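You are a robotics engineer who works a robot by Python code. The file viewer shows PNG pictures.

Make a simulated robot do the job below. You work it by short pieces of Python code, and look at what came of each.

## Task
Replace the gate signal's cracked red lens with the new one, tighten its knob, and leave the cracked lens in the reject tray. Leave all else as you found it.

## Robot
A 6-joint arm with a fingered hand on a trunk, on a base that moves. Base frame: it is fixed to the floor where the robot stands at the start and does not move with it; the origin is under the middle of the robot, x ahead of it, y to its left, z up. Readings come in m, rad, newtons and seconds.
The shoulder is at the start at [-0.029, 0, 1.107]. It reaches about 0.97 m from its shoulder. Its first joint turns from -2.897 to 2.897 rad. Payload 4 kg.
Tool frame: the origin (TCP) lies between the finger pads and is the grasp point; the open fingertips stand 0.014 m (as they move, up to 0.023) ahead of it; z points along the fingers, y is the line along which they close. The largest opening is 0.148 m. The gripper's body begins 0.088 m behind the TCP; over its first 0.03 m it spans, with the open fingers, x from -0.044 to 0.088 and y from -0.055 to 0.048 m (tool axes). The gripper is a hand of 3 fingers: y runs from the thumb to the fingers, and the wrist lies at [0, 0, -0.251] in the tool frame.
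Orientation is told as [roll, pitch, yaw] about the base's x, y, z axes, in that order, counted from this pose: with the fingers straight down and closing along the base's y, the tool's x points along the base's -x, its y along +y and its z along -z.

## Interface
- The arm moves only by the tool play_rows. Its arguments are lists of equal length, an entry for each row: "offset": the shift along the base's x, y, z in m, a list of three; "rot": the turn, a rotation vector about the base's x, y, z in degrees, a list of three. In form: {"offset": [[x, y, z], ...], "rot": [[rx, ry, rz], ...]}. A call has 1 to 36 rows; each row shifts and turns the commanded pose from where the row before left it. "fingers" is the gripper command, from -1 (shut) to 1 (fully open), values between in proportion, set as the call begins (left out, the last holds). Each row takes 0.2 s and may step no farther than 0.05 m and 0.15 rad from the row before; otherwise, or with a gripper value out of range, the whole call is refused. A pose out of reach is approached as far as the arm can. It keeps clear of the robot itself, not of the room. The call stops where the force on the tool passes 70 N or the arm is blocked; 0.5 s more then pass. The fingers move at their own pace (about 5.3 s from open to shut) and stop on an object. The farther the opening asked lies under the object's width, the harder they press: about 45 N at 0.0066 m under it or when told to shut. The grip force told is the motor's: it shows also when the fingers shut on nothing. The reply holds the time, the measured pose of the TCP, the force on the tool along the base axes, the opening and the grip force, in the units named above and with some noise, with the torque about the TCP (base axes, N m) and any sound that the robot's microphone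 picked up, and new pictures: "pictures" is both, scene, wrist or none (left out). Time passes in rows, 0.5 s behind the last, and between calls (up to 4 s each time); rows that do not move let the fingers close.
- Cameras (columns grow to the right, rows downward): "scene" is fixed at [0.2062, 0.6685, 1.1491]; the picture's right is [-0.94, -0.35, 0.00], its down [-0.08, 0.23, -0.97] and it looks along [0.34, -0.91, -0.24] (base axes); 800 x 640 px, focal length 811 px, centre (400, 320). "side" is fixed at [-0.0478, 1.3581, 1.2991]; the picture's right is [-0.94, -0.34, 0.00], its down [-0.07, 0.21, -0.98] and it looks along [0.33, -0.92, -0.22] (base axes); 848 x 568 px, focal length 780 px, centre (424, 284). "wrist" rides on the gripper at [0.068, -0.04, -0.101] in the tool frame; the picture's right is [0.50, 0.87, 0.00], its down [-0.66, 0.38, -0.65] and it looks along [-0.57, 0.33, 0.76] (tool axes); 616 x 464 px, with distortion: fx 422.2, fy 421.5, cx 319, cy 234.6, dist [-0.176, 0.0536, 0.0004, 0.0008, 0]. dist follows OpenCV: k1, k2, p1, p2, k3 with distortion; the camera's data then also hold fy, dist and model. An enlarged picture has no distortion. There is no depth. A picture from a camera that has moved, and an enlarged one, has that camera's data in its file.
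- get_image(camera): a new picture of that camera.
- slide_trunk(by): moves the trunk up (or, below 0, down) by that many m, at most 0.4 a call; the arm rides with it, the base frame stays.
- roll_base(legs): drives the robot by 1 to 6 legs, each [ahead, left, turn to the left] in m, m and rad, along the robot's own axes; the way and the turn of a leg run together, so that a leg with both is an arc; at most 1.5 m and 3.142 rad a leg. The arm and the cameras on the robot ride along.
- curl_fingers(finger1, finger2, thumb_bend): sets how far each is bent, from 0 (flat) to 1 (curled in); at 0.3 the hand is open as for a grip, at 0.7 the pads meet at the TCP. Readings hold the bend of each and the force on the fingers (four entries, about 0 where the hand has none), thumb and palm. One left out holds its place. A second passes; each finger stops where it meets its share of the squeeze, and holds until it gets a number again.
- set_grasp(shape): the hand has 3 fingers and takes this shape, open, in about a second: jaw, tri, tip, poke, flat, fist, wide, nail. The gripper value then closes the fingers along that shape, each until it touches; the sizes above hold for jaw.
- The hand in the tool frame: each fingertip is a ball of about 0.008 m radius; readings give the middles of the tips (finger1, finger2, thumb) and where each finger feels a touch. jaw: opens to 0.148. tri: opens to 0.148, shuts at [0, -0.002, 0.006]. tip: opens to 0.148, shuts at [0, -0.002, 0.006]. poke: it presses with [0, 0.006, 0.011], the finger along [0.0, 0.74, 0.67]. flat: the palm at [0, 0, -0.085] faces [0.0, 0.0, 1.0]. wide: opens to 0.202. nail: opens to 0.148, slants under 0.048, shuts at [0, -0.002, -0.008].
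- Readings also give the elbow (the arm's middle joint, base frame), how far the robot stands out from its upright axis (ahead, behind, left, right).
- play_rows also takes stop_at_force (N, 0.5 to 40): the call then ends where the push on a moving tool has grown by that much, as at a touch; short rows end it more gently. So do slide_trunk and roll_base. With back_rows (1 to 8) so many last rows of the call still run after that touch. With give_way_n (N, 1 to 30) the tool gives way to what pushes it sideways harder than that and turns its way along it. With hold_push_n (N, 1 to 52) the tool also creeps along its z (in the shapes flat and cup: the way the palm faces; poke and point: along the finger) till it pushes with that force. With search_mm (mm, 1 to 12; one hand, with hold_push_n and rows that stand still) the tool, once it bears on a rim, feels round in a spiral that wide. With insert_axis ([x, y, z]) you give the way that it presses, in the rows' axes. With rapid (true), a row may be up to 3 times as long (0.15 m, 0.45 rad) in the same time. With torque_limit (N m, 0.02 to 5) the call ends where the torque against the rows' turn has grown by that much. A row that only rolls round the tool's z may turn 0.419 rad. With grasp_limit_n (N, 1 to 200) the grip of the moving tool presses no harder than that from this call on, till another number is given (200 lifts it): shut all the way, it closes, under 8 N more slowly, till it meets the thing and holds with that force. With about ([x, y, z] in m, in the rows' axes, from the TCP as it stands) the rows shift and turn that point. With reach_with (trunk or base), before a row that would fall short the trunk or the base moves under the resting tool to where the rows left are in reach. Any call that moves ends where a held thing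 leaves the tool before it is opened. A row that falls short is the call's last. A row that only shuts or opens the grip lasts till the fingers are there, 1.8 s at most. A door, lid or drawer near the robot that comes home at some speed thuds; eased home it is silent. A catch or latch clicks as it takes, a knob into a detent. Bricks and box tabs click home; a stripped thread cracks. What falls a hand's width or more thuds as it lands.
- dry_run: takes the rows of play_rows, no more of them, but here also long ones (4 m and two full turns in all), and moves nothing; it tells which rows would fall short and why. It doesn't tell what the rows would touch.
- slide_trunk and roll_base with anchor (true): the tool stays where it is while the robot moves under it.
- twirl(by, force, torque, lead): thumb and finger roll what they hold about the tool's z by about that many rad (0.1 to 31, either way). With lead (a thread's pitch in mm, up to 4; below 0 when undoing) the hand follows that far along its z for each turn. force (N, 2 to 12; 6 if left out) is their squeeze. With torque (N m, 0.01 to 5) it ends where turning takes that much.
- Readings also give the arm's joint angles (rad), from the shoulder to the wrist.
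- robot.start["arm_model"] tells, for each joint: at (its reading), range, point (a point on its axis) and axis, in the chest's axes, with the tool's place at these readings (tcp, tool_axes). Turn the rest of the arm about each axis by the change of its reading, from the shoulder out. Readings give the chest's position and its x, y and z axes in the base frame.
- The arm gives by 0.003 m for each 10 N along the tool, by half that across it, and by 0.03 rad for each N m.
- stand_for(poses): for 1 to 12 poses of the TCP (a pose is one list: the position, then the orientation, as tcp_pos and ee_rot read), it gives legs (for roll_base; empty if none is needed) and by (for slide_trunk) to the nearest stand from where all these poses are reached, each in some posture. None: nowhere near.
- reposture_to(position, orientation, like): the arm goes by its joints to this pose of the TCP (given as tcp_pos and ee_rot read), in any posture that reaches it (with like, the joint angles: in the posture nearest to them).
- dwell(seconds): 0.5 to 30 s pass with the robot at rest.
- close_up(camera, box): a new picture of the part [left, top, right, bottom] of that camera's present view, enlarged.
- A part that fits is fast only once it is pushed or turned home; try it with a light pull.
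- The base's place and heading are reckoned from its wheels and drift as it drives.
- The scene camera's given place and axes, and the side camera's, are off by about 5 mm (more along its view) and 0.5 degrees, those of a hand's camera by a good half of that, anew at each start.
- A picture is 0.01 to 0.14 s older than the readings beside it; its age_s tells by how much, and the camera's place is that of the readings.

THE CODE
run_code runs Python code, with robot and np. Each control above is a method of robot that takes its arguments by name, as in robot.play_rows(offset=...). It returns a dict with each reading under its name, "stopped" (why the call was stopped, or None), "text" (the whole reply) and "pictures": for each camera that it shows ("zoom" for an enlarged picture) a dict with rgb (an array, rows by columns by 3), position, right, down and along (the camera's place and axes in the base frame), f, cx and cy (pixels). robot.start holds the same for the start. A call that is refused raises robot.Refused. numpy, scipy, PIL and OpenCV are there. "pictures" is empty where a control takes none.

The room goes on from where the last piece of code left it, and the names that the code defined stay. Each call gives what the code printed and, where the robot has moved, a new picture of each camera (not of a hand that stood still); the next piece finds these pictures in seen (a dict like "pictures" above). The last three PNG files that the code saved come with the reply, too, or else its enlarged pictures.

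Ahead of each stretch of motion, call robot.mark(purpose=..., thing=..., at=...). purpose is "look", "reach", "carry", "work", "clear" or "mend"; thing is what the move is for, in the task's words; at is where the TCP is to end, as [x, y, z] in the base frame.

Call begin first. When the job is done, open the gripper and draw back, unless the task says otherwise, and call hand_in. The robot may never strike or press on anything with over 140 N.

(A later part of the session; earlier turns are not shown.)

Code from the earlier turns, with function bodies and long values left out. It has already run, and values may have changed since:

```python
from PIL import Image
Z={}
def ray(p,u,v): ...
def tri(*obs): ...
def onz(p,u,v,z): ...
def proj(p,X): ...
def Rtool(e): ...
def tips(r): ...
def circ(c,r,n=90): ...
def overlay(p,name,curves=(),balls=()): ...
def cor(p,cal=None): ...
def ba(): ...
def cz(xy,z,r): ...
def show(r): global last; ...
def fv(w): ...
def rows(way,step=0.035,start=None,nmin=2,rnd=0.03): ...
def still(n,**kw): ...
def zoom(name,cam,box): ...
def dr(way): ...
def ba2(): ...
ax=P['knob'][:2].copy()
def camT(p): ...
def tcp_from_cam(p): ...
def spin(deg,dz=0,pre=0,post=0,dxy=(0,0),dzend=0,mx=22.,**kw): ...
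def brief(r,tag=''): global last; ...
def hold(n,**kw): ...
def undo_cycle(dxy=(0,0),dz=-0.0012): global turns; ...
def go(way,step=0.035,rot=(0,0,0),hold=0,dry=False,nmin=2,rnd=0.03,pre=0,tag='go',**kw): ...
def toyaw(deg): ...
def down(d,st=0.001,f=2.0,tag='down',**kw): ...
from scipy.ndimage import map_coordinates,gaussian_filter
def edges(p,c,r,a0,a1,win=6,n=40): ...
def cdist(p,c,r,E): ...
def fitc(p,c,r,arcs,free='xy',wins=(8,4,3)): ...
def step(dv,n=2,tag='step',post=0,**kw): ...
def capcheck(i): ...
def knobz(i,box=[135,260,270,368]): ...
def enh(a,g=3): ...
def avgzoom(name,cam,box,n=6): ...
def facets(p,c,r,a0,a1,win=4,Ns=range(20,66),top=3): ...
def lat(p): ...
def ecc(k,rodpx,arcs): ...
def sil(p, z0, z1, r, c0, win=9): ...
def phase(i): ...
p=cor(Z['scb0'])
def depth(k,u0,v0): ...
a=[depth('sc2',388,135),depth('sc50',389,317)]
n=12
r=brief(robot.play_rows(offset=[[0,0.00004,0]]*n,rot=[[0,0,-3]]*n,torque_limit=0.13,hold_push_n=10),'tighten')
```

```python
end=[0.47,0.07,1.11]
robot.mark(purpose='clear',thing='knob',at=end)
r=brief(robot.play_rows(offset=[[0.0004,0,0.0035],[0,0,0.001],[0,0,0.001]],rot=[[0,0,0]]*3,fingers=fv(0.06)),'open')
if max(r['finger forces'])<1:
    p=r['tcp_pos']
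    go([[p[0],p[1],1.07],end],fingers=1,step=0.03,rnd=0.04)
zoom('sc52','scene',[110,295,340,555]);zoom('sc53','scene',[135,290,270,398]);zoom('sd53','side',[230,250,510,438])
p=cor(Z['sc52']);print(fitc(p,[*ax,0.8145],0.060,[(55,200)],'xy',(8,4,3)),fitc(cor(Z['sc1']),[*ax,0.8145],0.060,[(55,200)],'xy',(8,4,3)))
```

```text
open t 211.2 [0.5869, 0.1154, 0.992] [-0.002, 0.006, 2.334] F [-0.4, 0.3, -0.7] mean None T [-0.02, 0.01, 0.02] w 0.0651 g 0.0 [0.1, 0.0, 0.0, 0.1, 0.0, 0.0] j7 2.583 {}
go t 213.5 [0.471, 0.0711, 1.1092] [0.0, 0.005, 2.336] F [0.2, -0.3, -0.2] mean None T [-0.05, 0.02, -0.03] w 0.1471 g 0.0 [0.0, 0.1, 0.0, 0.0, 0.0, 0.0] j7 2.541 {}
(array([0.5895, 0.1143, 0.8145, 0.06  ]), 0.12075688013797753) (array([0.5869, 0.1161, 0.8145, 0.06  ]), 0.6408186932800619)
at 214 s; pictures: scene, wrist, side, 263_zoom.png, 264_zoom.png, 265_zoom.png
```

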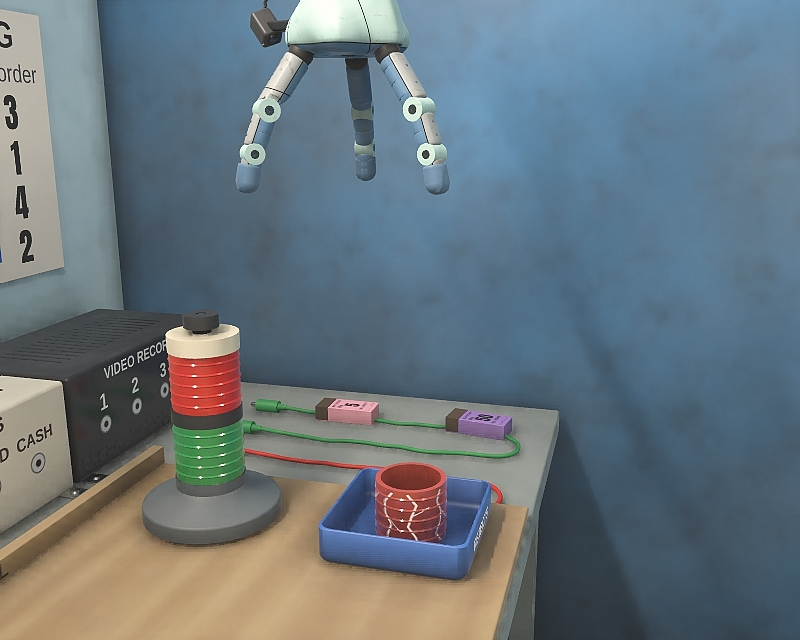

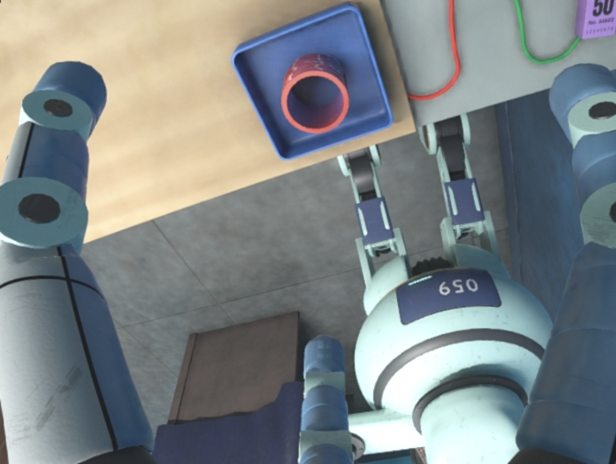

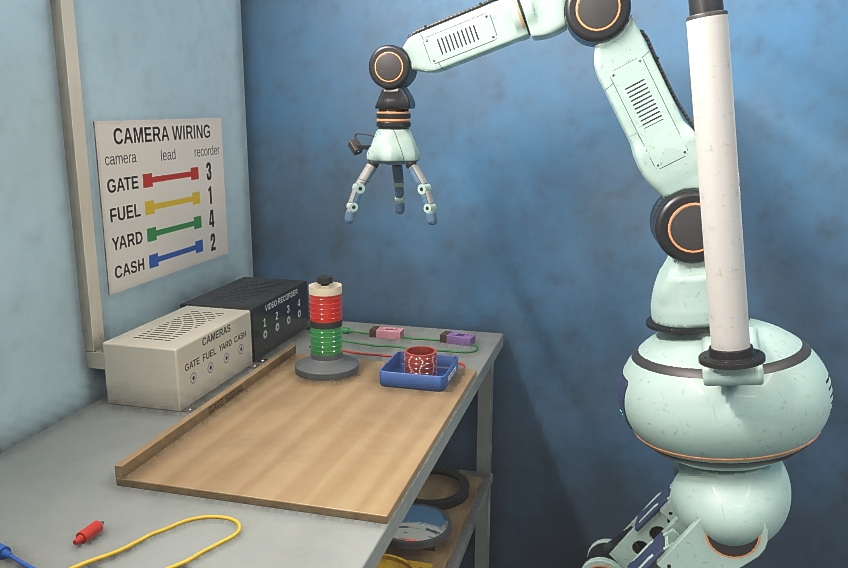

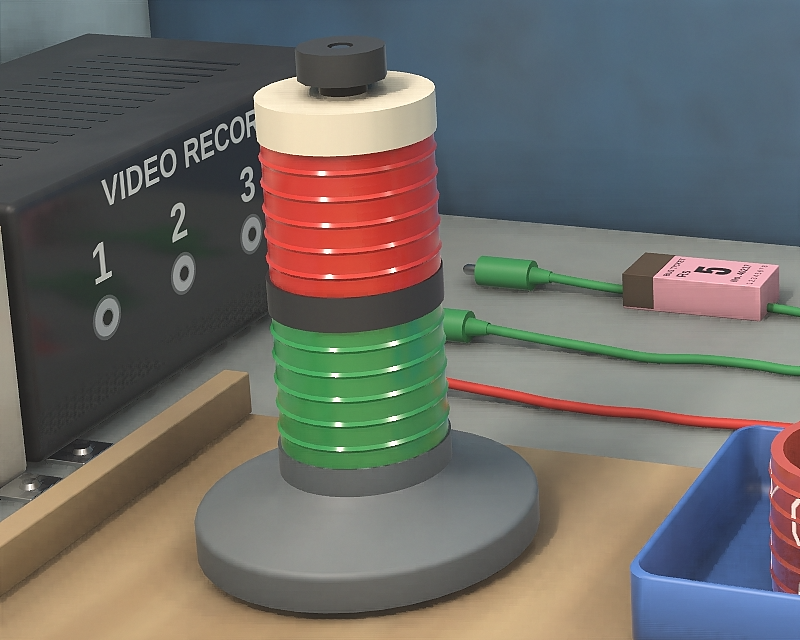

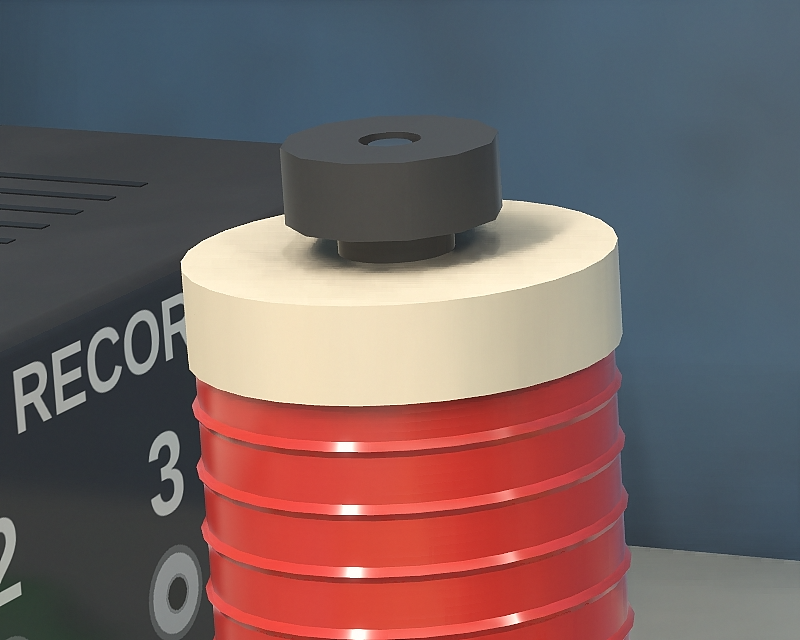

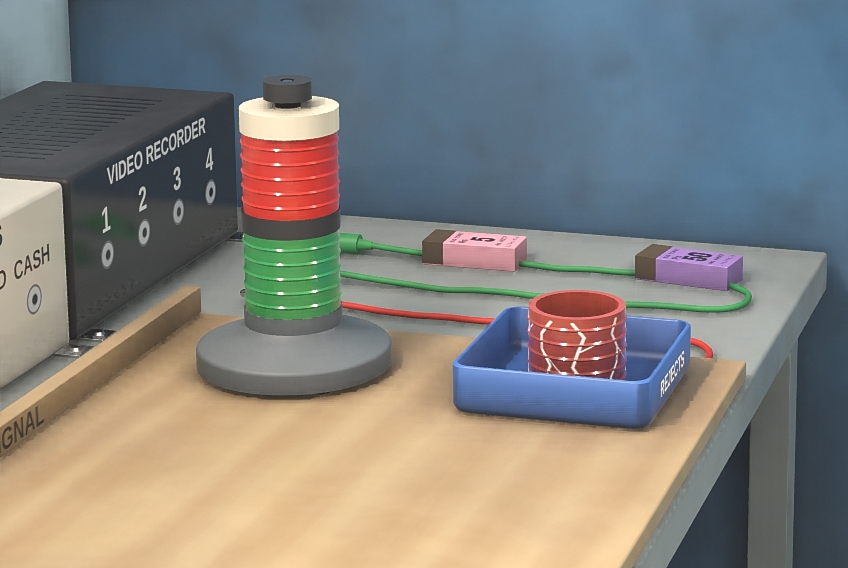

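Request:
hand_in()

```text
Handed in.
```

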